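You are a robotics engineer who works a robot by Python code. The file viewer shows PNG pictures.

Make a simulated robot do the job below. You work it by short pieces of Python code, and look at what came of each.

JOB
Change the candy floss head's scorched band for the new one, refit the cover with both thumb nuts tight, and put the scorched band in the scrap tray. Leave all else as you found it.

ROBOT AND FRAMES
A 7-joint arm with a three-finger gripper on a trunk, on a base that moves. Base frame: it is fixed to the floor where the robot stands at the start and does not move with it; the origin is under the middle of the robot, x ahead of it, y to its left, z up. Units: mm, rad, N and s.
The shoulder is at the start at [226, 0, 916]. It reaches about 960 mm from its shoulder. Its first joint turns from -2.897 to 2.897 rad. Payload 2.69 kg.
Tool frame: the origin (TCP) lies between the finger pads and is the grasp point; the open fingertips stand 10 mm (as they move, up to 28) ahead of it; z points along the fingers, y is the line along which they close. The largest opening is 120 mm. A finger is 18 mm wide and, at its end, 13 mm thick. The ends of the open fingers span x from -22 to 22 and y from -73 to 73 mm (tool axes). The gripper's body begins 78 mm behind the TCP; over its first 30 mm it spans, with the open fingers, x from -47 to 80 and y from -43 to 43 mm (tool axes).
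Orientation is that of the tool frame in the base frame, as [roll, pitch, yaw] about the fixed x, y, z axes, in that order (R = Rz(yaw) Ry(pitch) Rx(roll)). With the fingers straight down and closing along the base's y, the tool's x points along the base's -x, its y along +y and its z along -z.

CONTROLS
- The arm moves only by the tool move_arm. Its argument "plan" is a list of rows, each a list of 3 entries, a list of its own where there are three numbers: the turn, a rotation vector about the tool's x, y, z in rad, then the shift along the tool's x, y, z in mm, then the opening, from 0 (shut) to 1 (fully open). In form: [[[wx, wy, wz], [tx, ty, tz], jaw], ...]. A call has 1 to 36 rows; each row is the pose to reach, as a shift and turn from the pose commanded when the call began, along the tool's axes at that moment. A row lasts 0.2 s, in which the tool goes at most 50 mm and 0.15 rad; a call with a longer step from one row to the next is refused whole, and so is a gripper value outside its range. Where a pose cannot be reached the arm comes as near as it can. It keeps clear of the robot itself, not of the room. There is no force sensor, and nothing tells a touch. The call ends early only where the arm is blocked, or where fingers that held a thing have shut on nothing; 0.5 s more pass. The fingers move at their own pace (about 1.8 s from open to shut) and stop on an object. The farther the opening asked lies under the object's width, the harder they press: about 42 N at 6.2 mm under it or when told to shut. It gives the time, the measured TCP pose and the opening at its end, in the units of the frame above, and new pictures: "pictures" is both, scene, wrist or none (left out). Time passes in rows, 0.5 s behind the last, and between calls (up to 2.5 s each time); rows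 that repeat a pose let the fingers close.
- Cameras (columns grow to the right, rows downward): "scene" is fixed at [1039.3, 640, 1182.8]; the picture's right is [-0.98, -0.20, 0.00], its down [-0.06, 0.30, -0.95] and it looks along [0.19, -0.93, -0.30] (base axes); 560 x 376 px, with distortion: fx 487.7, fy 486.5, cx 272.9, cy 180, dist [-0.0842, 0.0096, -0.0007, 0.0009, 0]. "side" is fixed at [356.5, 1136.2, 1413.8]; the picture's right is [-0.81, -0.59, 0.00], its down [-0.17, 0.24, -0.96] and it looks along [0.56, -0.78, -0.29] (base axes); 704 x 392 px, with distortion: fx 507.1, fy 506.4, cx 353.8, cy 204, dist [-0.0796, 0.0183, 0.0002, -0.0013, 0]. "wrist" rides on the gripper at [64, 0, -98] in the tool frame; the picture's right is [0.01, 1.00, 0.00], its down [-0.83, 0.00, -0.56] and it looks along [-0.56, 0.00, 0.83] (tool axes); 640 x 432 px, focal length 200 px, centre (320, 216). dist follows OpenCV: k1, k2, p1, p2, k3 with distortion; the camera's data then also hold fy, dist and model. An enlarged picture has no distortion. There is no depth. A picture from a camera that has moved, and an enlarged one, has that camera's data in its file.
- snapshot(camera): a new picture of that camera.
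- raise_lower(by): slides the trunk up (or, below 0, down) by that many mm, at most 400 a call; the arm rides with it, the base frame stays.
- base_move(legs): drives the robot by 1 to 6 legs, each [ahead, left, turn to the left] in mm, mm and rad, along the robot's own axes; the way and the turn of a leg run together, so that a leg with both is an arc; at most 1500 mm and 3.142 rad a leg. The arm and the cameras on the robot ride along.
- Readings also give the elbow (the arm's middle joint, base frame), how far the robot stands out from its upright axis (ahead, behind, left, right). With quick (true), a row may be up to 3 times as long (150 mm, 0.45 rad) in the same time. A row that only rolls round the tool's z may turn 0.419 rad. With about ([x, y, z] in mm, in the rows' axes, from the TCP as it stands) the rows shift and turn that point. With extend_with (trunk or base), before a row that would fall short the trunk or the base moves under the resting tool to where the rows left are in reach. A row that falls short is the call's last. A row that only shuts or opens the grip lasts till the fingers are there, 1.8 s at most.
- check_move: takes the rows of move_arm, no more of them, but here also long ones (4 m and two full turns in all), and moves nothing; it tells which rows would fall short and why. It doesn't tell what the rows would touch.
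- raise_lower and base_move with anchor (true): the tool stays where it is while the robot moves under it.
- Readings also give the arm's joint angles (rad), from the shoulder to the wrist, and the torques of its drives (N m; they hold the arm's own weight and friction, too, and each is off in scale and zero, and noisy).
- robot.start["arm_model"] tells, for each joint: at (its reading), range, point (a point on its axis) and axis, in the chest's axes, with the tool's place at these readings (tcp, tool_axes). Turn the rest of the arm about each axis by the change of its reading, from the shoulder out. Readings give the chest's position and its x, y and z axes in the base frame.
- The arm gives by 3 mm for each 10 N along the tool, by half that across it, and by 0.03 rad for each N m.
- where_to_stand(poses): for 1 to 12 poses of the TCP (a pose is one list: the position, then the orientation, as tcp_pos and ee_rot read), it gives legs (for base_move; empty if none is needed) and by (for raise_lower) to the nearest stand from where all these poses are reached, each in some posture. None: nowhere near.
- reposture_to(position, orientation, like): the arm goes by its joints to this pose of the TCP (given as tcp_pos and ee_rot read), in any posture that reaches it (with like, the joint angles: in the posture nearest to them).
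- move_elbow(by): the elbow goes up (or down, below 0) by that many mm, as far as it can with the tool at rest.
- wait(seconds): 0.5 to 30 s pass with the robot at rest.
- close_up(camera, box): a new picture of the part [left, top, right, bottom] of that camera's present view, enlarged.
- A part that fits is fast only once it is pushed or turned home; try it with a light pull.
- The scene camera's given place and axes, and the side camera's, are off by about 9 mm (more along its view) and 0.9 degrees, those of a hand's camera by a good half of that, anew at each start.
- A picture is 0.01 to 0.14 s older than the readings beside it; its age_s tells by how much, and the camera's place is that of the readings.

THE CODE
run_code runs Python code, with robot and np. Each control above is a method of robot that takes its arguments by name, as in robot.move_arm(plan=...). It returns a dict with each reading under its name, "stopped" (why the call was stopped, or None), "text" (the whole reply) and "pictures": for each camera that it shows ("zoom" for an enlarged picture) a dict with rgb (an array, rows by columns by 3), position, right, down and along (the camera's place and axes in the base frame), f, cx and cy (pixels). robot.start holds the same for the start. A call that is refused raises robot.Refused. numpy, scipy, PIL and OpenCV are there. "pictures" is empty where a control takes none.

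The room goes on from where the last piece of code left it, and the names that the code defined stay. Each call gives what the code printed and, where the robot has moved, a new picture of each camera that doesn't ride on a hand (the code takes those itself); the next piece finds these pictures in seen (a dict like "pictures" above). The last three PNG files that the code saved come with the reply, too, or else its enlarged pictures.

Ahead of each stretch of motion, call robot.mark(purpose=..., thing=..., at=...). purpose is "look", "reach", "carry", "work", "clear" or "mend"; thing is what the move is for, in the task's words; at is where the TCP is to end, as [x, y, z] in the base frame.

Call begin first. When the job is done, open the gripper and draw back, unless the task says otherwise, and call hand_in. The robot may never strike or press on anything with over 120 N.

Request:
begin()

```text
The code runs in /workdir/runs/start0.
time_s: 0.0
tcp_pos: [486.6, 304.2, 985.5]
ee_rot: [3.141, 0.0, 3.141]
width: 119.9
joint angles: [0.143, 1.953, -1.033, 1.801, -1.037, 1.957, -1.271]
joint torques: [0.41, 20.38, 7.65, -2.23, -0.02, 0.07, -0.24]
elbow: [554.5, -15.3, 1064.2]
trunk travel left (down, up): [-493.0, 120.0]
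robot x, y, heading: [-0.9, 2.6, 0.001]
stands out: [626.0, 306.0, 386.0, 306.0]
chest position: [126.3, -1.2, 916.9]
chest axes: [[1.0, 0.0, 0.0], [0.0, 1.0, 0.0], [0.0, 0.0, 1.0]]
at 0 s; pictures: scene, side
```

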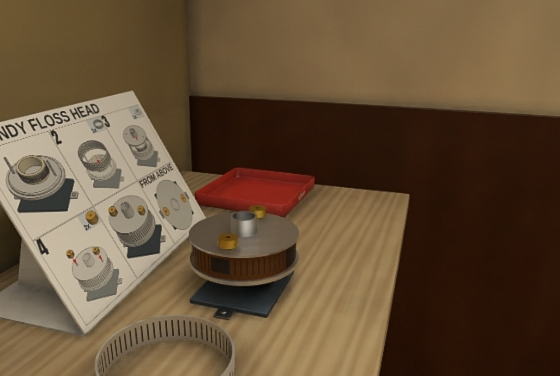

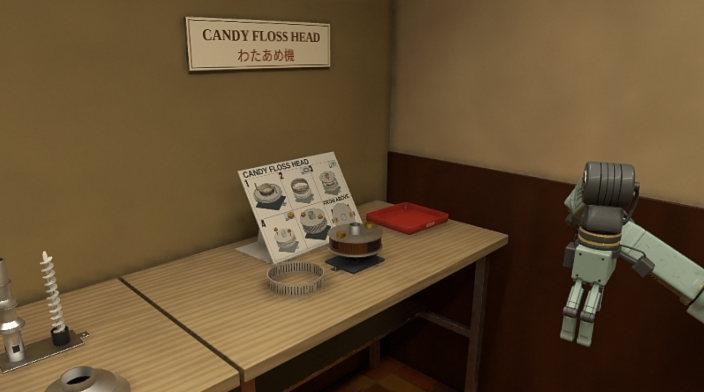

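```python
from PIL import Image
import cv2, json
print(robot.start.keys())
print(robot.start['text'])
print(robot.start['arm_model'])
for k,p in robot.start['pictures'].items():
    print(k,{a:b for a,b in p.items() if a!='rgb'})
def save(p,name): Image.fromarray(p['rgb']).save(name)
Z={}
def zoom(cam,box,name):
    r=robot.close_up(camera=cam,box=box); p=r['pictures']['zoom']; save(p,name+'.png'); Z[name]=p; print(name,p['rgb'].shape,{a:b for a,b in p.items() if a!='rgb'}); return p
zoom('scene',[0,85,215,340],'card')
zoom('scene',[175,190,315,330],'head')
zoom('side',[230,140,460,310],'sidev')
```

```text
dict_keys(['stopped', 'text', 'time_s', 'tcp_pos', 'ee_rot', 'width', 'joint angles', 'joint torques', 'elbow', 'trunk travel left (down, up)', 'robot x, y, heading', 'stands out', 'chest position', 'chest axes', 'pictures', 'arm_model'])
time_s: 0.0
tcp_pos: [486.6, 304.2, 985.5]
ee_rot: [3.141, 0.0, 3.141]
width: 119.9
joint angles: [0.143, 1.953, -1.033, 1.801, -1.037, 1.957, -1.271]
joint torques: [0.41, 20.38, 7.65, -2.23, -0.02, 0.07, -0.24]
elbow: [554.5, -15.3, 1064.2]
trunk travel left (down, up): [-493.0, 120.0]
robot x, y, heading: [-0.9, 2.6, 0.001]
stands out: [626.0, 306.0, 386.0, 306.0]
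chest position: [126.3, -1.2, 916.9]
chest axes: [[1.0, 0.0, 0.0], [0.0, 1.0, 0.0], [0.0, 0.0, 1.0]]
{'at': [0.14259, 1.95215, -1.03376, 1.8017, -1.03725, 1.95704, -1.27008], 'range': [[-2.86234, 2.86234], [-1.15192, 2.16421], [-2.56563, 2.56563], [0.03491, 2.56563], [-2.86234, 2.86234], [-2.00713, 2.00713], [-3.00197, 3.00197]], 'point': [[100.0, 0.0, 100.0], [100.0, 0.0, 0.0], [199.2, -14.3, 40.2], [428.4, -16.5, 150.7], [427.7, 87.9, 210.8], [360.4, 304.4, 303.1], [360.4, 304.4, 233.1]], 'axis': [[0.0, 0.0, -1.0], [-0.1422, -0.9898, 0.0], [0.9187, -0.132, 0.3722], [-0.3893, -0.461, 0.7975], [-0.2749, 0.8844, 0.3771], [-0.9549, -0.2968, 0.0], [-0.0001, 0.0004, -1.0]], 'slides': [False, False, False, False, False, False, False], 'tcp': [360.4, 304.5, 67.7], 'tool_axes': [[-1.0, -0.0006, 0.0001], [-0.0006, 1.0, 0.0004], [-0.0001, 0.0004, -1.0]]}
scene {'position': array([1039.3,  640. , 1182.8]), 'right': array([-0.9801, -0.1983,  0.    ]), 'down': array([-0.0604,  0.2985, -0.9525]), 'along': array([ 0.1888, -0.9336, -0.3045]), 'f': 487.7, 'cx': 272.9, 'cy': 180.0, 'fy': 486.5, 'dist': array([-0.0842,  0.0096, -0.0007,  0.0009,  0.    ]), 'model': 'radial', 'age_s': 0.077}
wrist {'position': array([ 421.7,  303.5, 1083.9]), 'right': array([-5.e-03,  1.e+00,  4.e-04]), 'down': array([0.8304, 0.0039, 0.5572]), 'along': array([ 0.5572,  0.0032, -0.8304]), 'f': 199.9, 'cx': 320.0, 'cy': 216.0, 'age_s': 0.038}
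side {'position': array([ 356.5, 1136.2, 1413.8]), 'right': array([-0.8106, -0.5856,  0.    ]), 'down': array([-0.1717,  0.2376, -0.9561]), 'along': array([ 0.5599, -0.775 , -0.2932]), 'f': 507.1, 'cx': 353.8, 'cy': 204.0, 'fy': 506.4, 'dist': array([-0.0796,  0.0183,  0.0002, -0.0013,  0.    ]), 'model': 'radial', 'age_s': 0.101}
card (375, 560, 3) {'position': array([1039.3,  640. , 1182.8]), 'right': array([-0.9801, -0.1983,  0.    ]), 'down': array([-0.0604,  0.2985, -0.9525]), 'along': array([ 0.1888, -0.9336, -0.3045]), 'f': 691.0, 'cx': 438.8, 'cy': 138.9, 'age_s': 0.077}
head (375, 560, 3) {'position': array([1039.3,  640. , 1182.8]), 'right': array([-0.9801, -0.1983,  0.    ]), 'down': array([-0.0604,  0.2985, -0.9525]), 'along': array([ 0.1888, -0.9336, -0.3045]), 'f': 1286.8, 'cx': 354.8, 'cy': -26.6, 'age_s': 0.077}
sidev (390, 704, 3) {'position': array([ 356.5, 1136.2, 1413.8]), 'right': array([-0.8106, -0.5856,  0.    ]), 'down': array([-0.1717,  0.2376, -0.9561]), 'along': array([ 0.5599, -0.775 , -0.2932]), 'f': 1155.4, 'cx': 372.0, 'cy': 146.7, 'age_s': 0.101}
at 0 s; pictures: card.png, head.png, sidev.png
```

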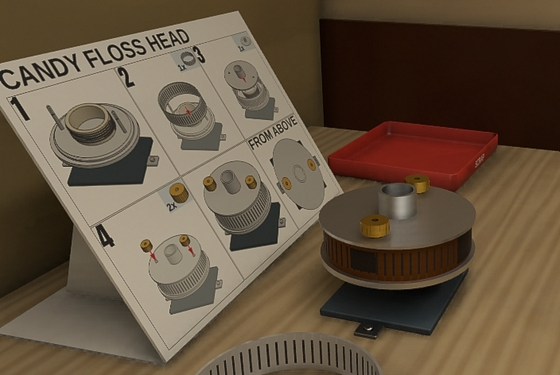

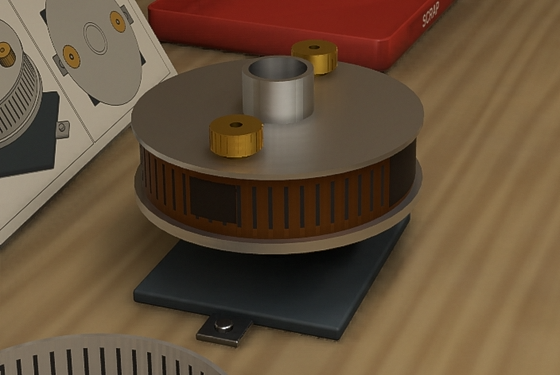

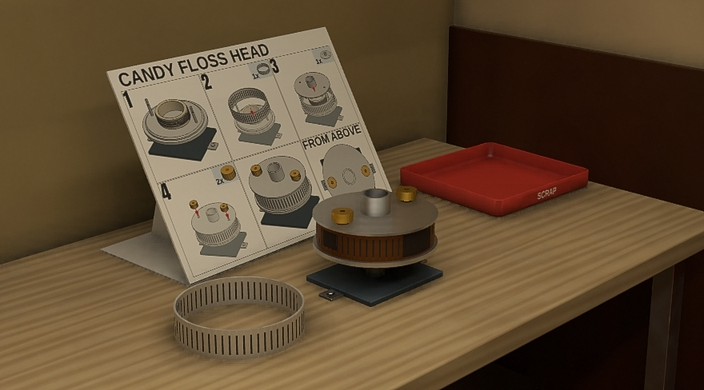

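```python
zoom('scene',[0,140,90,220],'c1')
zoom('scene',[65,110,175,195],'c2')
zoom('scene',[50,175,200,310],'c3')
```

```text
c1 (375, 560, 3) {'position': array([1039.3,  640. , 1182.8]), 'right': array([-0.9801, -0.1983,  0.    ]), 'down': array([-0.0604,  0.2985, -0.9525]), 'along': array([ 0.1888, -0.9336, -0.3045]), 'f': 2218.3, 'cx': 1340.6, 'cy': 187.2, 'age_s': 0.077}
c2 (375, 560, 3) {'position': array([1039.3,  640. , 1182.8]), 'right': array([-0.9801, -0.1983,  0.    ]), 'down': array([-0.0604,  0.2985, -0.9525]), 'along': array([ 0.1888, -0.9336, -0.3045]), 'f': 2112.4, 'cx': 951.3, 'cy': 309.0, 'age_s': 0.077}
c3 (375, 560, 3) {'position': array([1039.3,  640. , 1182.8]), 'right': array([-0.9801, -0.1983,  0.    ]), 'down': array([-0.0604,  0.2985, -0.9525]), 'along': array([ 0.1888, -0.9336, -0.3045]), 'f': 1319.4, 'cx': 688.2, 'cy': 13.5, 'age_s': 0.077}
at 0 s; pictures: c1.png, c2.png, c3.png
```

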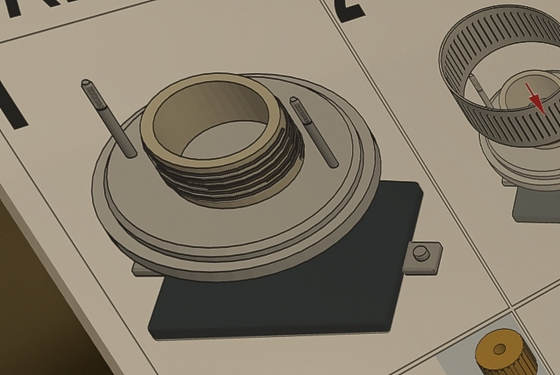

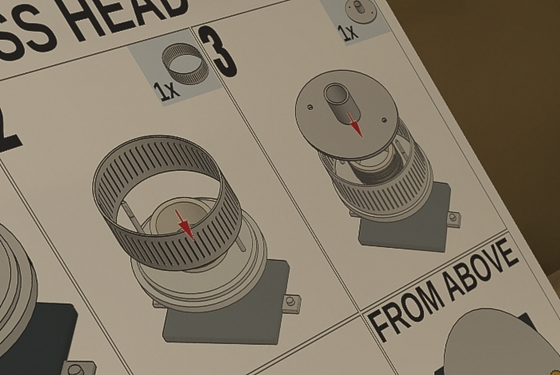

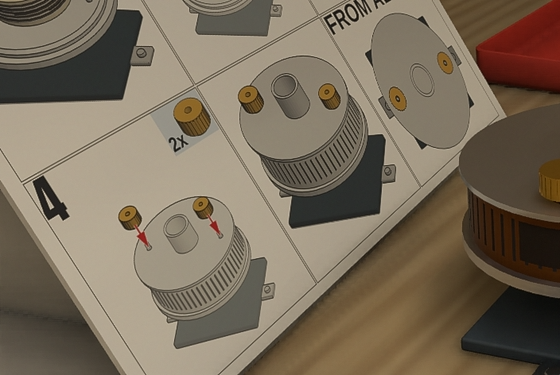

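```python
zoom('side',[300,212,415,277],'s_head')
zoom('side',[245,245,360,310],'s_band')
save(robot.start['pictures']['wrist'],'w0.png')
```

```text
s_head (390, 704, 3) {'position': array([ 356.5, 1136.2, 1413.8]), 'right': array([-0.8106, -0.5856,  0.    ]), 'down': array([-0.1717,  0.2376, -0.9561]), 'along': array([ 0.5599, -0.775 , -0.2932]), 'f': 3031.0, 'cx': 329.4, 'cy': -48.3, 'age_s': 0.101}
s_band (390, 704, 3) {'position': array([ 356.5, 1136.2, 1413.8]), 'right': array([-0.8106, -0.5856,  0.    ]), 'down': array([-0.1717,  0.2376, -0.9561]), 'along': array([ 0.5599, -0.775 , -0.2932]), 'f': 3010.6, 'cx': 658.2, 'cy': -243.9, 'age_s': 0.101}
at 0 s; pictures: s_head.png, s_band.png, w0.png
```

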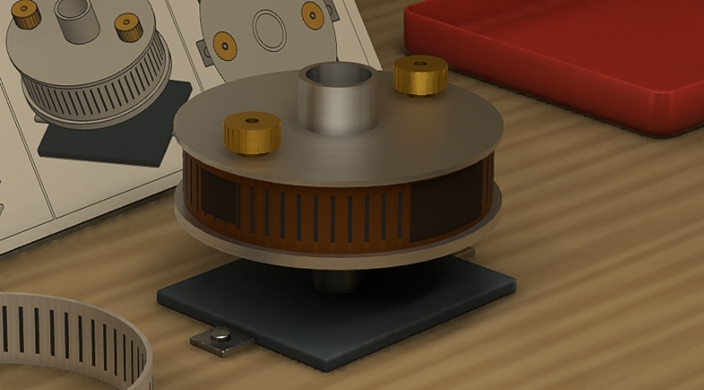

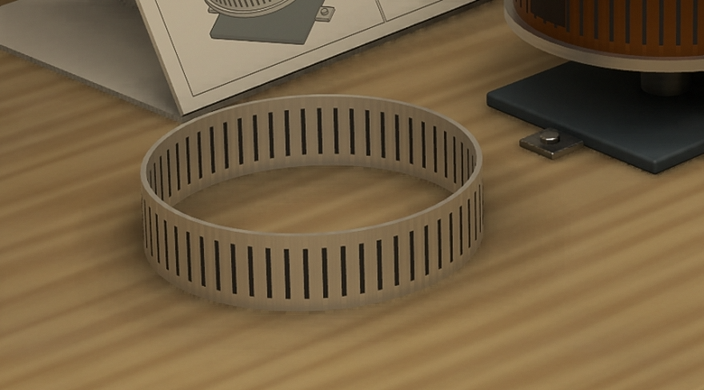

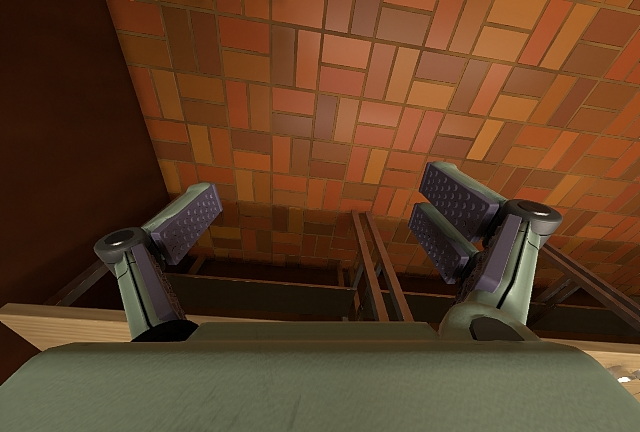

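```python
def ray(p,u,v):
    if 'dist' in p:
        K=np.array([[p['f'],0,p['cx']],[0,p['fy'],p['cy']],[0,0,1]])
        x,y=cv2.undistortPoints(np.array([[[u,v]]],float),K,np.array(p['dist']))[0,0]
    else:
        x=(u-p['cx'])/p['f']; y=(v-p['cy'])/p['f']
    d=x*np.array(p['right'])+y*np.array(p['down'])+np.array(p['along'])
    return np.array(p['position'],float),d/np.linalg.norm(d)
def tri(*rs):
    A=np.zeros((3,3));b=np.zeros(3)
    for o,d in rs:
        M=np.eye(3)-np.outer(d,d);A+=M;b+=M@o
    X=np.linalg.solve(A,b)
    return X,[round(float(np.linalg.norm(np.cross(X-o,d))),1) for o,d in rs]
def onz(p,u,v,z):
    o,d=ray(p,u,v); return o+d*(z-o[2])/d[2]
def proj(p,X):
    X=np.atleast_2d(X)-np.array(p['position'])
    z=X@p['along']; x=X@p['right']/z; y=X@p['down']/z
    if 'dist' in p:
        k1,k2,p1,p2,k3=p['dist']; r2=x*x+y*y; s=1+k1*r2+k2*r2*r2
        x,y=x*s+2*p1*x*y+p2*(r2+2*x*x), y*s+p1*(r2+2*y*y)+2*p2*x*y
    return np.stack([p['cx']+p['f']*x,p['cy']+p.get('fy',p['f'])*y],-1)
np.set_printoptions(precision=2,suppress=True,linewidth=150)
pts={'nutA':((236,124),(252,120)),'nutB':((315,47),(420,61)),'tube':((278,68),(338,73)),'screw':((224,324),(220,334)),'pc':((340,333),(327,361)),'pl':((134,294),(157,291)),'pr':((410,214),(517,279))}
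for k,(a,b) in pts.items(): print(k,*tri(ray(Z['head'],*a),ray(Z['s_head'],*b)))
pts={'tray_back':((390,121),(490,143)),'tray_r':((498,133),(588,169)),'tray_f':((456,170),(500,196)),'tray_l':((328,155),(401,166)),'card_bl':((165,362),(188,283)),'card_tr':((238,11),(325,27))}
for k,(a,b) in pts.items(): print(k,*tri(ray(Z['card'],*a),ray(Z['sidev'],*b)))
S=robot.start['pictures']
print('tablecorner',*tri(ray(S['scene'],409,194),ray(S['side'],508,235)))
zoom('scene',[80,280,250,376],'sc_band')
zoom('scene',[180,150,420,260],'sc_tray')
zoom('side',[340,180,540,300],'s_tray')
```

```text
nutA [1243.78  -22.81  873.02] [3.1, 3.1]
nutB [1226.75 -151.65  873.06] [2.2, 2.2]
tube [1235.46  -87.39  882.58] [2.3, 2.3]
screw [1242.59   10.98  763.71] [6.1, 6.1]
pc [1173.02   12.92  767.99] [6.1, 6.1]
pl [1308.82  -18.25  759.36] [7.5, 7.5]
pr [1158.17 -142.8   762.51] [5.2, 5.2]
tray_back [1422.   -727.63  768.37] [1.7, 1.7]
tray_r [1182.82 -658.85  778.47] [0.4, 0.4]
tray_f [1224.56 -419.94  786.1 ] [1.2, 1.2]
tray_l [1483.28 -513.2   763.28] [1.4, 1.4]
card_bl [1424.29  103.59  761.98] [10.2, 10.2]
card_tr [1593.73 -431.26 1028.4 ] [7.6, 7.6]
tablecorner [ 924.32 -639.29  749.02] [0.5, 0.5]
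sc_band (375, 560, 3) {'position': array([1039.3,  640. , 1182.8]), 'right': array([-0.98, -0.2 ,  0.  ]), 'down': array([-0.06,  0.3 , -0.95]), 'along': array([ 0.19, -0.93, -0.3 ]), 'f': 1554.1, 'cx': 633.4, 'cy': -286.5, 'age_s': 0.077}
sc_tray (375, 560, 3) {'position': array([1039.3,  640. , 1182.8]), 'right': array([-0.98, -0.2 ,  0.  ]), 'down': array([-0.06,  0.3 , -0.95]), 'along': array([ 0.19, -0.93, -0.3 ]), 'f': 1128.9, 'cx': 216.3, 'cy': 128.8, 'age_s': 0.077}
s_tray (390, 704, 3) {'position': array([ 356.5, 1136.2, 1413.8]), 'right': array([-0.81, -0.59,  0.  ]), 'down': array([-0.17,  0.24, -0.96]), 'along': array([ 0.56, -0.78, -0.29]), 'f': 1624.5, 'cx': 71.3, 'cy': 77.9, 'age_s': 0.101}
at 0 s; pictures: sc_band.png, sc_tray.png, s_tray.png
```

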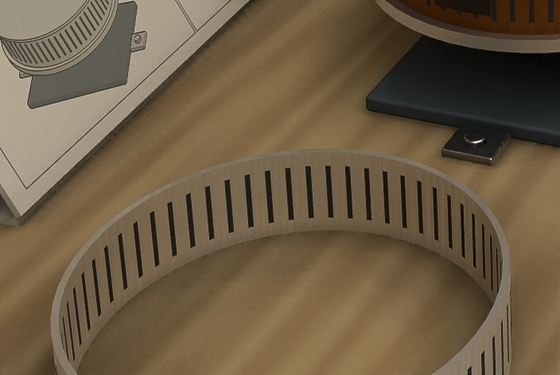

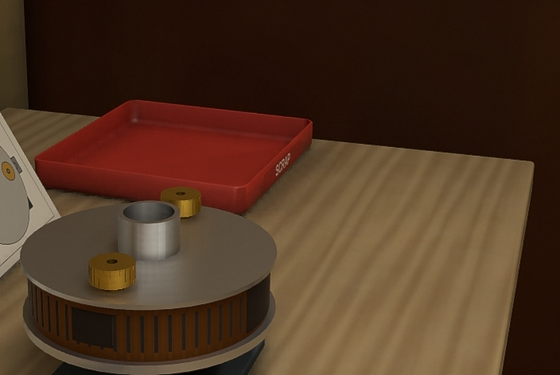

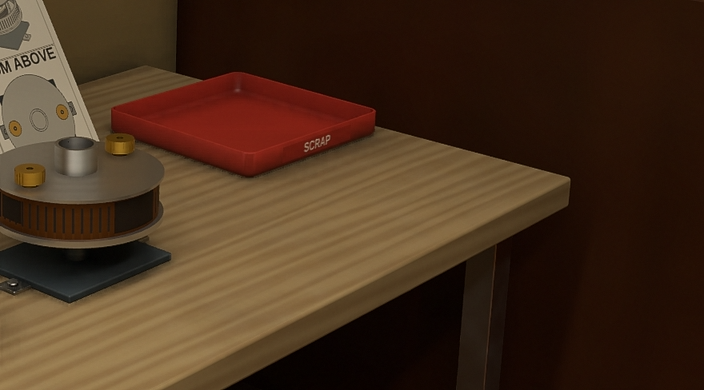

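```python
zt=755
for n,(u,v) in {'corner':(409,194),'edge':(381,375)}.items(): print('scene',n,onz(S['scene'],u,v,zt))
for n,(u,v) in {'corner':(508,235),'edge':(243,372),'back':(122,277),'backc':(385,201),'band':(296,285),'cardbl':(273,263),'cardfoot':(236,250)}.items(): print('side',n,onz(S['side'],u,v,zt))
for uv in [(236,72),(375,109),(250,149),(111,106)]: print('tray side',onz(Z['s_tray'],*uv,zt+28))
for uv in [(132,100),(313,120),(241,186),(35,158)]: print('tray scene',onz(Z['sc_tray'],*uv,zt+28))
for uv in [(165,362),(343,190)]: print('card scene',onz(Z['card'],*uv,zt))
print('card tl/tr'); 
zoom('side',[520,220,660,360],'s_grip')
zoom('side',[0,200,352,392],'s_left')
zoom('side',[230,240,560,392],'s_under')
```

```text
scene corner [ 925.83 -623.06  755.  ]
scene edge [1004.2   111.65  755.  ]
side corner [ 918.82 -622.05  755.  ]
side edge [1087.39  529.09  755.  ]
side back [1742.    424.39  755.  ]
side backc [1527.35 -725.32  755.  ]
side band [1278.55  147.72  755.  ]
side cardbl [1445.55   72.5   755.  ]
side cardfoot [1626.41   68.09  755.  ]
tray side [1397.95 -682.29  783.  ]
tray side [1176.78 -645.67  783.  ]
tray side [1228.61 -424.62  783.  ]
tray side [1450.38 -462.91  783.  ]
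tray scene [1415.31 -681.83  783.  ]
tray scene [1181.03 -642.42  783.  ]
tray scene [1225.5  -405.86  783.  ]
tray scene [1457.93 -445.97  783.  ]
card scene [1429.09  109.71  755.  ]
card scene [1404.66 -368.67  755.  ]
card tl/tr
s_grip (390, 704, 3) {'position': array([ 356.5, 1136.2, 1413.8]), 'right': array([-0.81, -0.59,  0.  ]), 'down': array([-0.17,  0.24, -0.96]), 'along': array([ 0.56, -0.78, -0.29]), 'f': 1357.4, 'cx': -298.6, 'cy': -43.5, 'age_s': 0.101}
s_left (390, 704, 3) {'position': array([ 356.5, 1136.2, 1413.8]), 'right': array([-0.81, -0.59,  0.  ]), 'down': array([-0.17,  0.24, -0.96]), 'along': array([ 0.56, -0.78, -0.29]), 'f': 970.6, 'cx': 707.1, 'cy': 10.8, 'age_s': 0.101}
s_under (390, 704, 3) {'position': array([ 356.5, 1136.2, 1413.8]), 'right': array([-0.81, -0.59,  0.  ]), 'down': array([-0.17,  0.24, -0.96]), 'along': array([ 0.56, -0.78, -0.29]), 'f': 1059.0, 'cx': 262.0, 'cy': -44.1, 'age_s': 0.101}
at 0 s; pictures: s_grip.png, s_left.png, s_under.png
```

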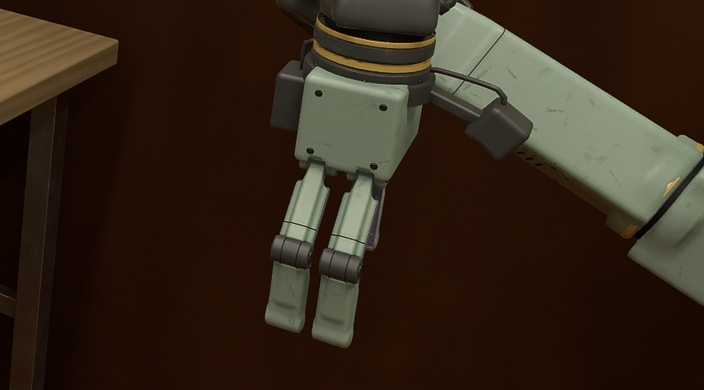

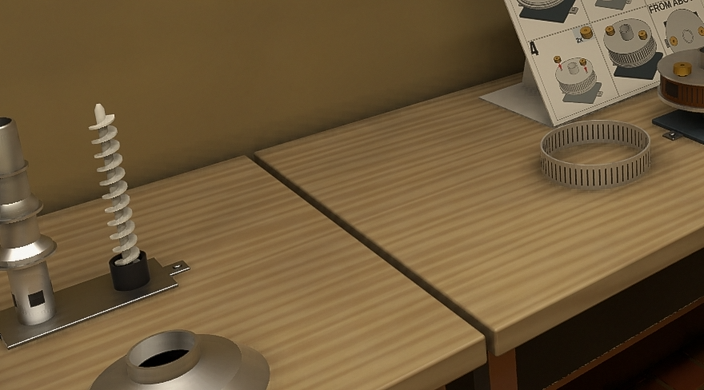

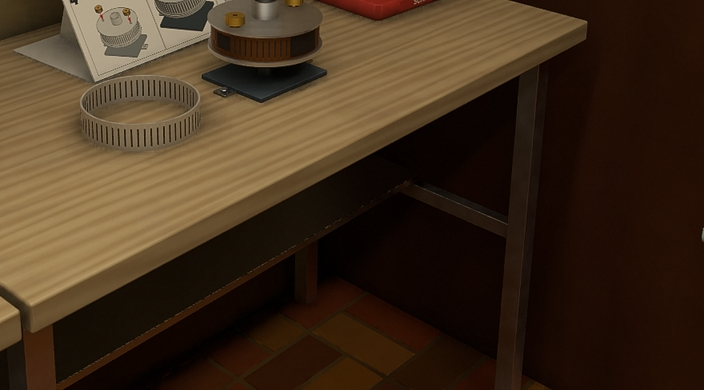

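```python
from scipy.spatial.transform import Rotation as Rot
from scipy.optimize import least_squares
print('wallcorner',*tri(ray(S['scene'],190,96),ray(S['side'],388,152)))
for z in (900,):
    print([onz(S['side'],*uv,z) for uv in [(388,152),(560,181),(700,206)]],[onz(S['scene'],*uv,z) for uv in [(190,96),(559,117)]])
AM=robot.start['arm_model']
def fk(q,all=False):
    R=np.eye(3);t=np.zeros(3);P=[]
    for i in range(7):
        a=np.array(AM['axis'][i]);p=np.array(AM['point'][i])
        P.append(R@p+t)
        Ri=Rot.from_rotvec(a/np.linalg.norm(a)*(q[i]-AM['at'][i])).as_matrix()
        t=R@(p-Ri@p)+t;R=R@Ri
    out=(R@np.array(AM['tcp'])+t,R@np.array(AM['tool_axes']).T)
    return out+(P,) if all else out
def Rdown(yaw): return Rot.from_euler('xyz',[np.pi,0,yaw]).as_matrix()
lo,hi=np.array(AM['range']).T
def ik(p,R,q0,w=0.02):
    def f(q):
        a,b=fk(q); return np.r_[(a-p)/100,Rot.from_matrix(b@R.T).as_rotvec()*3,w*(q-q0)*[1,1,1,1,1,1,0.1]]
    s=least_squares(f,np.clip(q0,lo+1e-3,hi-1e-3),bounds=(lo,hi)); return s.x,np.linalg.norm(fk(s.x)[0]-p)
q0=np.array(robot.start['joint angles'])
W={'nutA':[1244,-23,888],'nutB':[1227,-152,888],'park':[1090,-60,785],'cover':[1130,-290,790],'band':[1240,70,800],'tray':[1290,-470,810]}
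for bx,by,h,dz in [(480,-150,-0.14,0),(480,-150,-0.14,100),(520,-120,-0.14,100)]:
    Rb=Rot.from_euler('z',h).as_matrix(); c=np.array([bx,by,0])+Rb@[126,0,917+dz]
    print(bx,by,h,dz)
    for k,p in W.items():
        q,e=ik(Rb.T@(p-c),Rb.T@Rdown(np.pi-0.14),q0); print('  ',k,q,round(e,1),'elbow',Rb@fk(q,True)[2][3]+c)
print(robot.where_to_stand(poses=[list(p)+[3.1416,0,3.0] for p in W.values()])['text'])
```

```text
wallcorner [1632.28 -906.3   947.94] [9.1, 9.1]
[array([ 1734.84, -1075.81,   900.  ]), array([ 837.58, -983.36,  900.  ]), array([ 328.5 , -921.85,  900.  ])] [array([ 1784.18, -1292.4 ,   900.  ]), array([  410.12, -1100.06,   900.  ])]
480 -150 -0.14 0
   nutA [ 0.29  1.83 -1.33  1.38 -1.35  1.85 -1.99] 0.0 elbow [1031.99 -296.07 1016.99]
   nutB [ 0.6   1.79 -1.26  1.55 -1.34  1.88 -2.12] 0.0 elbow [ 983.27 -392.68 1007.21]
   park [ 0.61  1.64 -1.32  2.11 -1.38  1.74 -1.62] 0.0 elbow [ 989.52 -400.59  951.67]
   cover [ 1.09  1.6  -1.3   1.98 -1.43  1.8  -2.23] 0.0 elbow [ 855.73 -509.09  938.28]
   band [ 0.11  1.72 -1.44  1.36 -1.45  1.72 -1.87] 0.0 elbow [1056.51 -235.97  975.78]
   tray [ 0.82  1.73 -1.46  1.   -1.5   1.75 -2.95] 0.0 elbow [ 935.01 -452.88  978.13]
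480 -150 -0.14 100
   nutA [ 0.34  1.7  -1.43  1.51 -1.45  1.72 -1.95] 0.0 elbow [1036.58 -313.98 1067.37]
   nutB [ 0.65  1.68 -1.4   1.67 -1.45  1.73 -2.09] 0.0 elbow [ 980.96 -409.7  1061.1 ]
   park [ 0.63  1.57 -1.56  2.15 -1.57  1.58 -1.62] 0.0 elbow [ 986.89 -406.67 1017.21]
   cover [ 1.12  1.57 -1.55  2.03 -1.56  1.59 -2.24] 0.0 elbow [ 846.17 -514.04 1017.61]
   band [ 0.13  1.59 -1.55  1.42 -1.55  1.6  -1.85] 0.0 elbow [1060.02 -243.61 1025.56]
   tray [ 0.86  1.6  -1.54  1.08 -1.56  1.61 -2.92] 0.0 elbow [ 928.68 -464.54 1029.87]
520 -120 -0.14 100
   nutA [ 0.47  1.69 -1.4   1.7  -1.43  1.72 -1.89] 0.0 elbow [1056.74 -326.7  1063.97]
   nutB [ 0.78  1.66 -1.36  1.83 -1.43  1.75 -2.07] 0.0 elbow [ 988.57 -415.15 1054.66]
   park [ 0.75  1.57 -1.56  2.3  -1.56  1.58 -1.59] 0.0 elbow [ 997.26 -409.57 1016.85]
   cover [ 1.27  1.57 -1.55  2.13 -1.56  1.59 -2.28] 0.0 elbow [ 836.5  -501.16 1016.58]
   band [ 0.26  1.59 -1.54  1.64 -1.55  1.6  -1.76] 0.0 elbow [1089.18 -258.6  1025.17]
   tray [ 0.99  1.6  -1.54  1.21 -1.55  1.61 -2.93] 0.0 elbow [ 928.76 -462.13 1029.17]
legs: [[600.0, -150.0, 0.0]]
by: 0.0
at 0 s; pictures: scene, side
```

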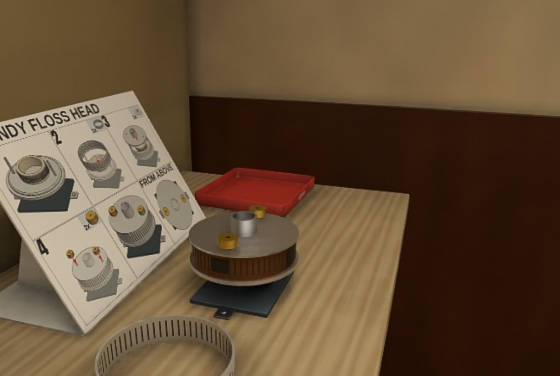

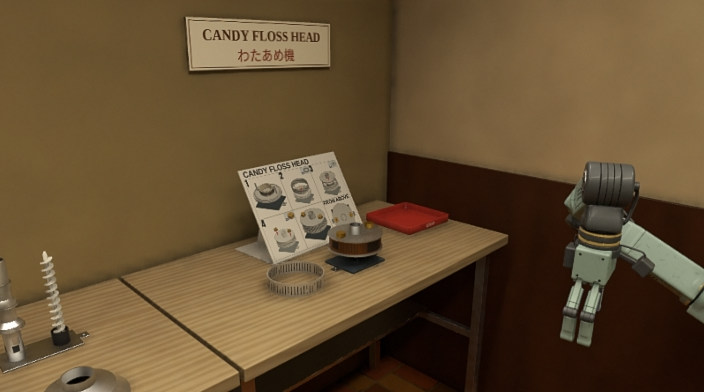

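```python
robot.mark(purpose='reach',thing='thumb nut on the candy floss head',at=[987,144,985])
r=robot.base_move(legs=[[500,-160,0]]); print(r['text'])
LOG=[]
def snap(name,cam='wrist'):
    r=robot.snapshot(camera=cam); p=r['pictures'][cam]; Z[name]=p; save(p,name+'.png'); return r
r1=snap('w1'); print(r1['text'])
```

```text
time_s: 3.3
tcp_pos: [985.1, 148.9, 984.4]
ee_rot: [3.141, 0.001, -3.133]
width: 119.9
joint angles: [0.143, 1.951, -1.033, 1.801, -1.037, 1.957, -1.271]
joint torques: [0.44, 20.72, 7.62, -2.05, -0.03, 0.09, -0.25]
elbow: [1055.4, -172.6, 1067.3]
trunk travel left (down, up): [-493.0, 120.0]
robot x, y, heading: [501.1, -161.6, 0.008]
stands out: [626.0, 306.0, 386.0, 306.0]
chest position: [626.8, -157.9, 916.7]
chest axes: [[1.0, 0.0079, -0.0002], [-0.0079, 1.0, 0.0001], [0.0002, -0.0001, 1.0]]
taken
at 3 s; pictures: scene, side, w1.png
```

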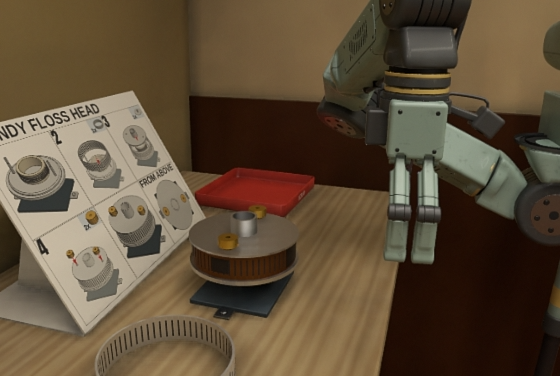

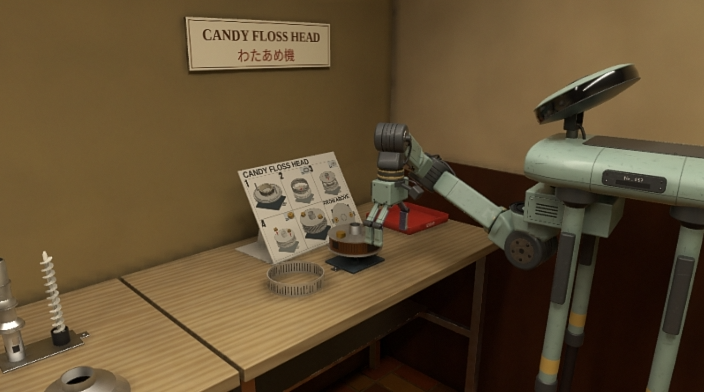

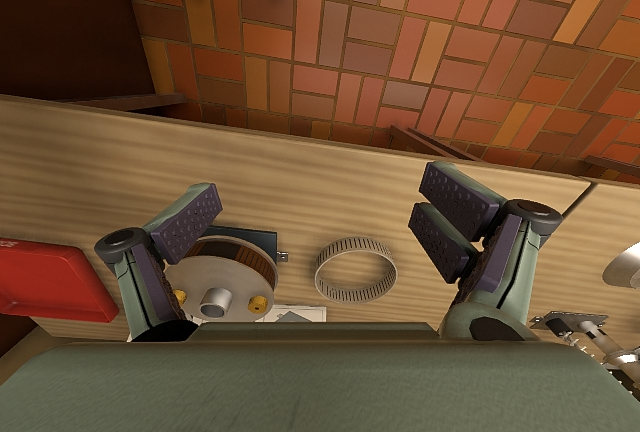

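```python
last=r
def zoom(cam,box,name,sv=True):
    r=robot.close_up(camera=cam,box=[float(b) for b in box]); p=r['pictures']['zoom']
    p['cam']=cam; p['tcp']=np.array(last['tcp_pos']); p['R']=Rot.from_euler('xyz',last['ee_rot']).as_matrix()
    if sv: save(p,name+'.png')
    Z[name]=p; return p
zoom('wrist',[150,220,300,325],'w1_head')
zoom('wrist',[295,228,415,310],'w1_band')
zoom('scene',[360,90,470,275],'sc_grip1')
for k in ['w1_head','w1_band']: print({a:b for a,b in Z[k].items() if a!='rgb'})
```

```text
{'position': array([ 920.3,  148.4, 1084.7]), 'right': array([-0.01,  1.  ,  0.  ]), 'down': array([0.83, 0.01, 0.56]), 'along': array([ 0.56,  0.01, -0.83]), 'f': 822.6, 'cx': 710.9, 'cy': -16.5, 'age_s': 0.041, 'cam': 'wrist', 'tcp': array([985.1, 148.9, 984.4]), 'R': array([[-1.  , -0.01,  0.  ],
       [-0.01,  1.  ,  0.  ],
       [-0.  ,  0.  , -1.  ]])}
{'position': array([ 920.3,  148.4, 1084.7]), 'right': array([-0.01,  1.  ,  0.  ]), 'down': array([0.83, 0.01, 0.56]), 'along': array([ 0.56,  0.01, -0.83]), 'f': 1053.3, 'cx': 135.6, 'cy': -63.2, 'age_s': 0.041, 'cam': 'wrist', 'tcp': array([985.1, 148.9, 984.4]), 'R': array([[-1.  , -0.01,  0.  ],
       [-0.01,  1.  ,  0.  ],
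       [-0.  ,  0.  , -1.  ]])}
at 3 s; pictures: w1_head.png, w1_band.png, sc_grip1.png
```

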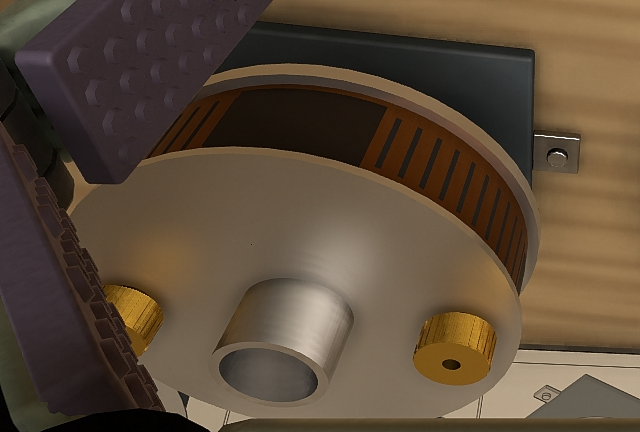

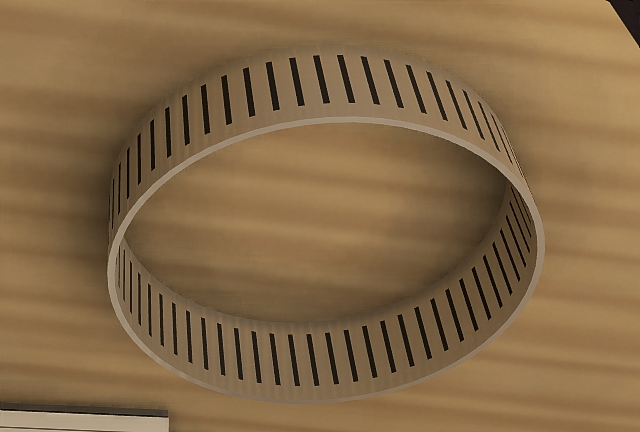

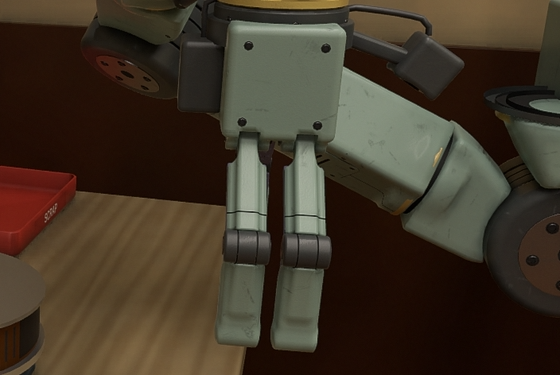

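```python
for k in ['card','head','c1','c2','c3','sc_band','sc_tray']: Z[k]['cam']='scene'
for k in ['sidev','s_head','s_band','s_tray','s_grip','s_left','s_under']:
    Z[k].update(cam='side',tcp=np.array(robot.start['tcp_pos']),R=Rot.from_euler('xyz',robot.start['ee_rot']).as_matrix())
zoom('side',[350,165,440,255],'s_grip1')
CAL={c:np.zeros(6) for c in ['scene','side','wrist']}
def corr(p,cal=None):
    c=(CAL if cal is None else cal)[p['cam']]
    Rc=np.stack([p['right'],p['down'],p['along']],1)
    R2=Rc@Rot.from_rotvec(c[3:]).as_matrix()
    q=dict(p); q['position']=p['position']+Rc@c[:3]; q['right'],q['down'],q['along']=R2.T; return q
OBS=[]
def ob(img,**k):
    for n,uv in k.items(): OBS.append((img,n,np.array(uv,float)))
ob('head',nutA=(236,124),nutB=(315,47),tube=(278,68),screw=(224,324),pc=(340,333),pl=(134,294),pr=(410,214))
ob('s_head',nutA=(252,120),nutB=(420,61),tube=(338,73),screw=(220,334),pc=(327,361),pl=(157,291),pr=(517,279))
ob('w1_head',nutA=(452,364.5),tube=(268.5,373),screw=(556,159),pc=(532,57))
ob('s_grip',T1=(318,93),T2=(383,107),T3=(310,151),T4=(374,166))
ob('sc_grip1',T1=(248.5,45),T2=(326,48),T3=(242,121.5),T4=(317.5,125.5))
ob('sc_tray',tcorner=(533,162)); ob('s_tray',tcorner=(570,178))
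ob('card',cardtr=(238,11),cardbl=(165,362)); ob('sidev',cardtr=(325,27),cardbl=(188,283))
PT={}
def BA(verbose=True,extra=None):
    names=sorted({o[1] for o in OBS}); cams=list(CAL)
    for n in names:
        if n not in PT:
            PT[n]=np.array([0,40,-90.]) if n[0]=='T' else tri(*[ray(corr(Z[i]),*uv) for i,m,uv in OBS if m==n])[0]
    def un(x): return {c:x[6*i:6*i+6] for i,c in enumerate(cams)},{n:x[18+3*i:21+3*i] for i,n in enumerate(names)}
    def f(x):
        cal,P=un(x); res=[]; C={i:corr(Z[i],cal) for i in {o[0] for o in OBS}}
        for i,n,uv in OBS:
            p=C[i]; X=P[n] if n[0]!='T' else p['tcp']+p['R']@P[n]
            d=(X-p['position'])@p['along']; s=np.hypot(1.0*d/p['f'],0.4 if (n[0]=='T')!=(p['cam']=='wrist') else 0.1)
            res+=list((proj(p,X)[0]-uv)*d/p['f']/s)
        for c in cams:
            k=0.55 if c=='wrist' else 1
            res+=list(cal[c]/(k*np.array([5,5,8,.01,.01,.01])))
        for n in names:
            if n[0]=='T': res+=list((P[n]-[0,40,-90])/100)
        if extra: res+=list(extra(P))
        return np.array(res)
    x0=np.r_[np.concatenate([CAL[c] for c in cams]),np.concatenate([PT[n] for n in names])]
    s=least_squares(f,x0,x_scale='jac',loss='soft_l1',f_scale=2.0)
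    cal,P=un(s.x); CAL.update(cal); PT.update(P)
    sd=np.sqrt(np.diag(np.linalg.pinv(s.jac.T@s.jac))); sc,sp=un(sd)
    if verbose:
        for c in cams: print(c,CAL[c][:3],np.degrees(CAL[c][3:]),'sd',sc[c][:3],np.degrees(sc[c][3:]))
        for n in names: print(n,PT[n],sp[n])
        rr=s.fun[:2*len(OBS)].reshape(-1,2)
        print('rms',np.sqrt((rr**2).mean()),[(o[0],o[1],e.round(1)) for o,e in zip(OBS,rr) if np.abs(e).max()>2.2])
def extra(P):
    return [(P['nutA'][2]-P['nutB'][2])/.3,(P['pc'][2]-P['pl'][2])/.7,(P['pc'][2]-P['pr'][2])/.7,*(((P['nutA']+P['nutB'])/2-P['tube'])[:2]/.5),
      (P['T1'][0]+P['T2'][0])/.7,(P['T3'][0]+P['T4'][0])/.7,(P['T1'][2]-P['T2'][2])/.3,(P['T1'][1]-P['T2'][1])/.3,(P['T3'][1]-P['T4'][1])/.3,(P['T1'][1]-P['T3'][1])/.3,(P['tcorner'][2]-P['cardbl'][2])/2]
BA(extra=extra)
print(proj(corr(Z['s_grip1']),[Z['s_grip1']['tcp']+Z['s_grip1']['R']@PT[n] for n in ['T1','T2','T3','T4']]))
```

```text
scene [ 0.95 -0.13 -6.82] [ 0.37  1.19 -0.32] sd [2.97 3.2  3.47] [0.24 0.34 0.32]
side [-1.12  0.56  1.56] [ 0.15 -0.69 -0.65] sd [4.31 3.72 5.32] [0.17 0.21 0.24]
wrist [-0.74  0.65  1.46] [ 0.04 -0.06 -0.07] sd [2.65 2.22 3.21] [0.27 0.3  0.28]
T1 [ -17.07   42.73 -129.78] [ 0.55 10.03  3.78]
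T2 [  16.92   42.72 -129.8 ] [ 0.53 10.03  3.78]
T3 [-16.9   42.73 -93.82] [ 0.54 10.04  4.3 ]
T4 [ 17.08  42.72 -93.98] [ 0.55 10.04  4.27]
cardbl [1372.19  164.96  804.81] [5.26 5.3  5.26]
cardtr [1484.96 -256.81 1064.91] [ 8.96 11.08  4.94]
nutA [1203.84   57.67  912.34] [2.63 3.37 3.81]
nutB [1188.53  -61.91  912.37] [3.03 4.05 3.84]
pc [1145.4    74.06  807.59] [2.41 3.39 4.07]
pl [1262.77   59.33  807.64] [3.16 3.76 4.15]
pr [1128.09  -63.52  807.54] [2.87 4.39 4.13]
screw [1206.56   78.8   807.34] [2.7  3.49 4.15]
tcorner [ 908.24 -512.16  803.29] [ 4.27 10.74  5.23]
tube [1196.27   -2.22  920.97] [2.79 3.64 3.79]
rms 0.48452645835520536 []
[[258.7   83.97]
 [311.87  93.97]
 [257.65 148.08]
 [310.32 158.78]]
at 3 s; pictures: s_grip1.png
```

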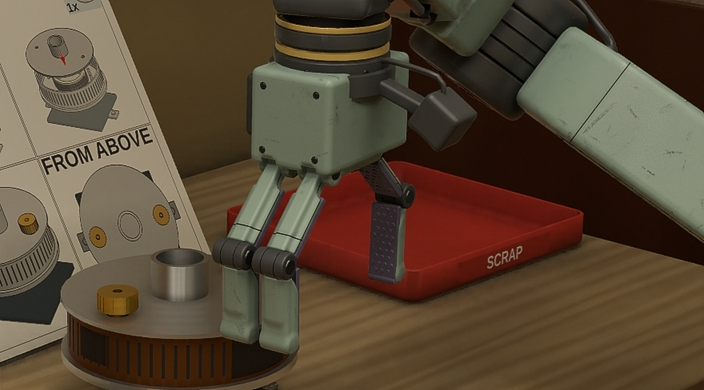

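```python
ob('s_grip1',T1=(263,86),T2=(316,96),T3=(262,150),T4=(314.5,160))
BA(extra=extra)
def RR(r): return Rot.from_euler('xyz',r['ee_rot']).as_matrix()
CMD={'p':np.array([985.2,148.0,985.0]),'yaw':np.pi+0.008,'w':120.}
def rows_from(states):
    R0=Rdown(CMD['yaw']); out=[]
    for s in states:
        out.append([[0.,0.,float(-(s[3]-CMD['yaw']))],[float(v) for v in R0.T@(np.array(s[:3])-CMD['p'])],float(np.clip(s[4]/120,0,1))])
    return out
def cur(): return np.r_[CMD['p'],CMD['yaw'],CMD['w']]
def run(states,show=True):
    global last
    r=robot.move_arm(plan=rows_from(states)); last=r
    s=states[-1]; CMD.update(p=np.array(s[:3],float),yaw=float(s[3]),w=float(s[4]))
    LOG.append((cur(),r))
    e=Rot.from_matrix(RR(r)@Rdown(CMD['yaw']).T).as_rotvec()
    if show: print('t',r['time_s'],'cmd',cur(),'err',np.array(r['tcp_pos'])-CMD['p'],'rot mrad',(e*1000).round(0),'w',r['width'],'\n   q',r['joint angles'],'tau',r['joint torques'])
    if r['stopped']: print('STOPPED',r['text'])
    return r
def seg(a,b,v=40,wv=0.14,ease=True,n=None):
    a=np.array(a,float);b=np.array(b,float)
    m=max(np.linalg.norm(b[:3]-a[:3])/v,abs(b[3]-a[3])/wv)
    if n is None: n=max(1,int(np.ceil(m+(1 if ease and m>1 else 0))))
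    wt=np.ones(n)
    if ease and n>2: wt[0]=wt[-1]=0.5
    return [a+(b-a)*t for t in np.cumsum(wt)/wt.sum()]
def chest(r): return np.array(r['chest position']),np.array(r['chest axes']).T
c,Rb=chest(last)
print(ik(Rb.T@(np.r_[PT['nutA'][:2],930]-c),Rb.T@Rdown(np.pi),np.array(last['joint angles'])))
st=seg(cur(),[*PT['nutA'][:2],978,-1.15,50],v=40,wv=0.33)
print(len(st),robot.check_move(plan=rows_from(st))['text'])
```

```text
scene [ 0.77  0.88 -6.73] [ 0.47  1.14 -0.24] sd [2.88 2.85 3.42] [0.2  0.31 0.21]
side [-1.06  0.37 -0.54] [ 0.16 -0.71 -0.65] sd [4.19 3.42 3.05] [0.14 0.19 0.17]
wrist [-1.    1.09  1.67] [ 0.01 -0.09 -0.08] sd [2.65 2.15 3.1 ] [0.26 0.3  0.28]
T1 [ -17.16   39.02 -128.62] [0.4  3.28 3.03]
T2 [  17.03   39.02 -128.64] [0.4  3.28 3.03]
T3 [-17.    39.01 -92.44] [0.4  3.28 3.07]
T4 [ 17.16  39.01 -92.71] [0.4  3.28 3.08]
cardbl [1373.84  164.09  804.44] [4.7  5.14 4.82]
cardtr [1485.63 -256.53 1065.88] [ 7.56 10.78  4.07]
nutA [1204.84   57.21  912.37] [1.64 3.27 3.33]
nutB [1189.59  -62.65  912.41] [1.94 3.76 3.35]
pc [1146.48   73.48  807.34] [1.64 3.27 3.51]
pl [1264.11   58.61  807.43] [2.28 3.62 3.56]
pr [1129.29  -64.61  807.25] [2.01 3.98 3.56]
screw [1207.72   78.26  807.17] [1.85 3.4  3.52]
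tcorner [ 909.23 -514.92  802.8 ] [3.66 9.06 4.82]
tube [1197.3    -2.81  921.02] [1.72 3.46 3.32]
rms 0.4694545257213373 []
(array([ 0.37,  1.87, -1.24,  1.48, -1.28,  1.92, -1.92]), np.float64(0.00591189442638504))
15 every row is in reach
at 3 s; pictures: scene, side
```

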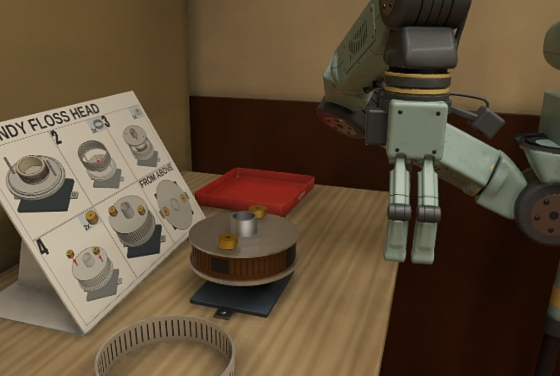

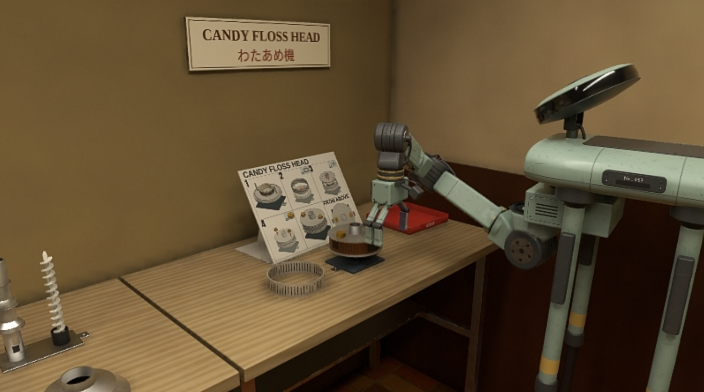

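```python
robot.mark(purpose='reach',thing='first thumb nut',at=[1205,57,928])
tgt=[1165,74,980,1.35,70]
try:
    r=run(seg(cur(),tgt,v=40,wv=0.35))
except robot.Refused as e:
    print('refused',e)
else:
    snap('w2')
```

```text
refused row 2 steps farther than a row can; nothing moved
at 3 s; pictures: scene, side
```

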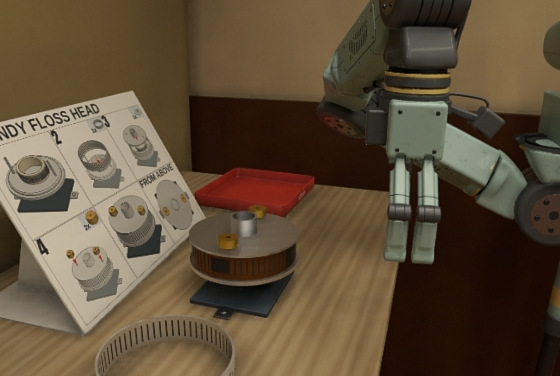

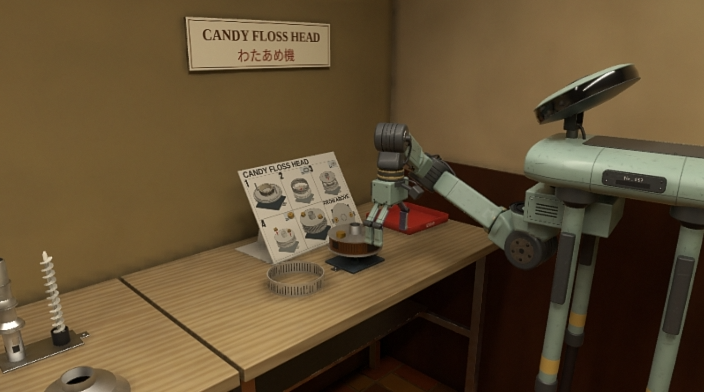

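```python
tgt=[1150,80,982,1.0,75]
r=run(seg(cur(),tgt,v=40,wv=0.148))
snap('w2')
```

```text
t 7.0 cmd [1150.   80.  982.    1.   75.] err [ 0.1  0.5 -1. ] rot mrad [ 4.  4. -2.] w 73.9 
   q [0.386, 2.084, -1.285, 1.52, -1.045, 1.843, 0.295] tau [0.64, 23.49, 8.05, -2.02, -0.1, 0.05, -0.29]
at 7 s; pictures: scene, side, w2.png
```

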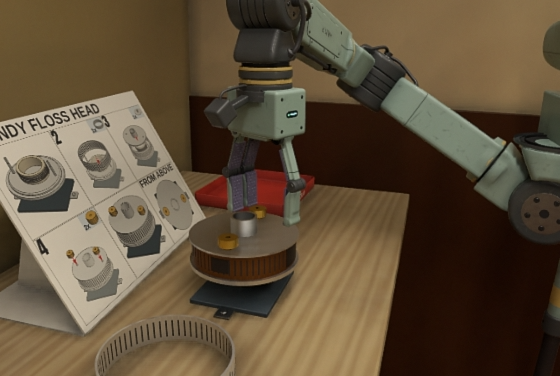

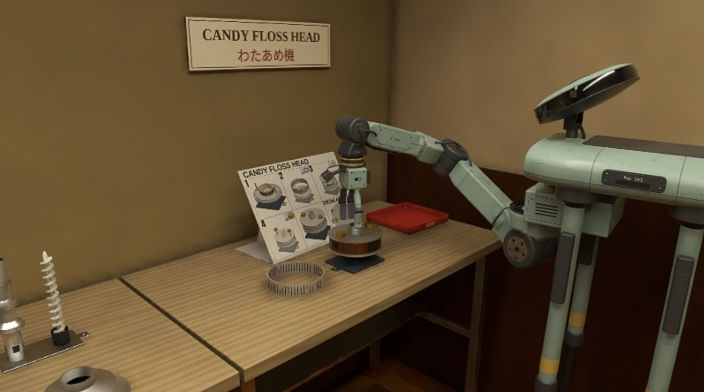

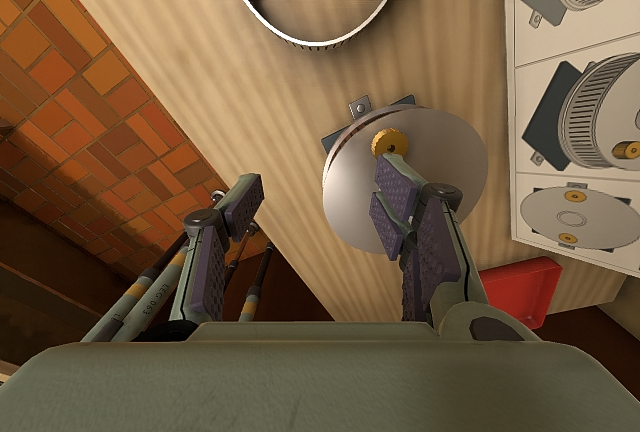

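```python
zoom('wrist',[310,85,430,165],'w2_a')
zoom('wrist',[500,150,640,260],'w2_card')
zoom('scene',[200,80,330,240],'sc_grip2')
print(proj(corr(Z['w2_a']),[PT[n] for n in ['nutA','screw','pc','pl']]))
```

```text
[[441.38 382.54]
 [284.49 157.1 ]
 [ 69.22 322.92]
 [555.11  87.95]]
at 7 s; pictures: w2_a.png, w2_card.png, sc_grip2.png
```

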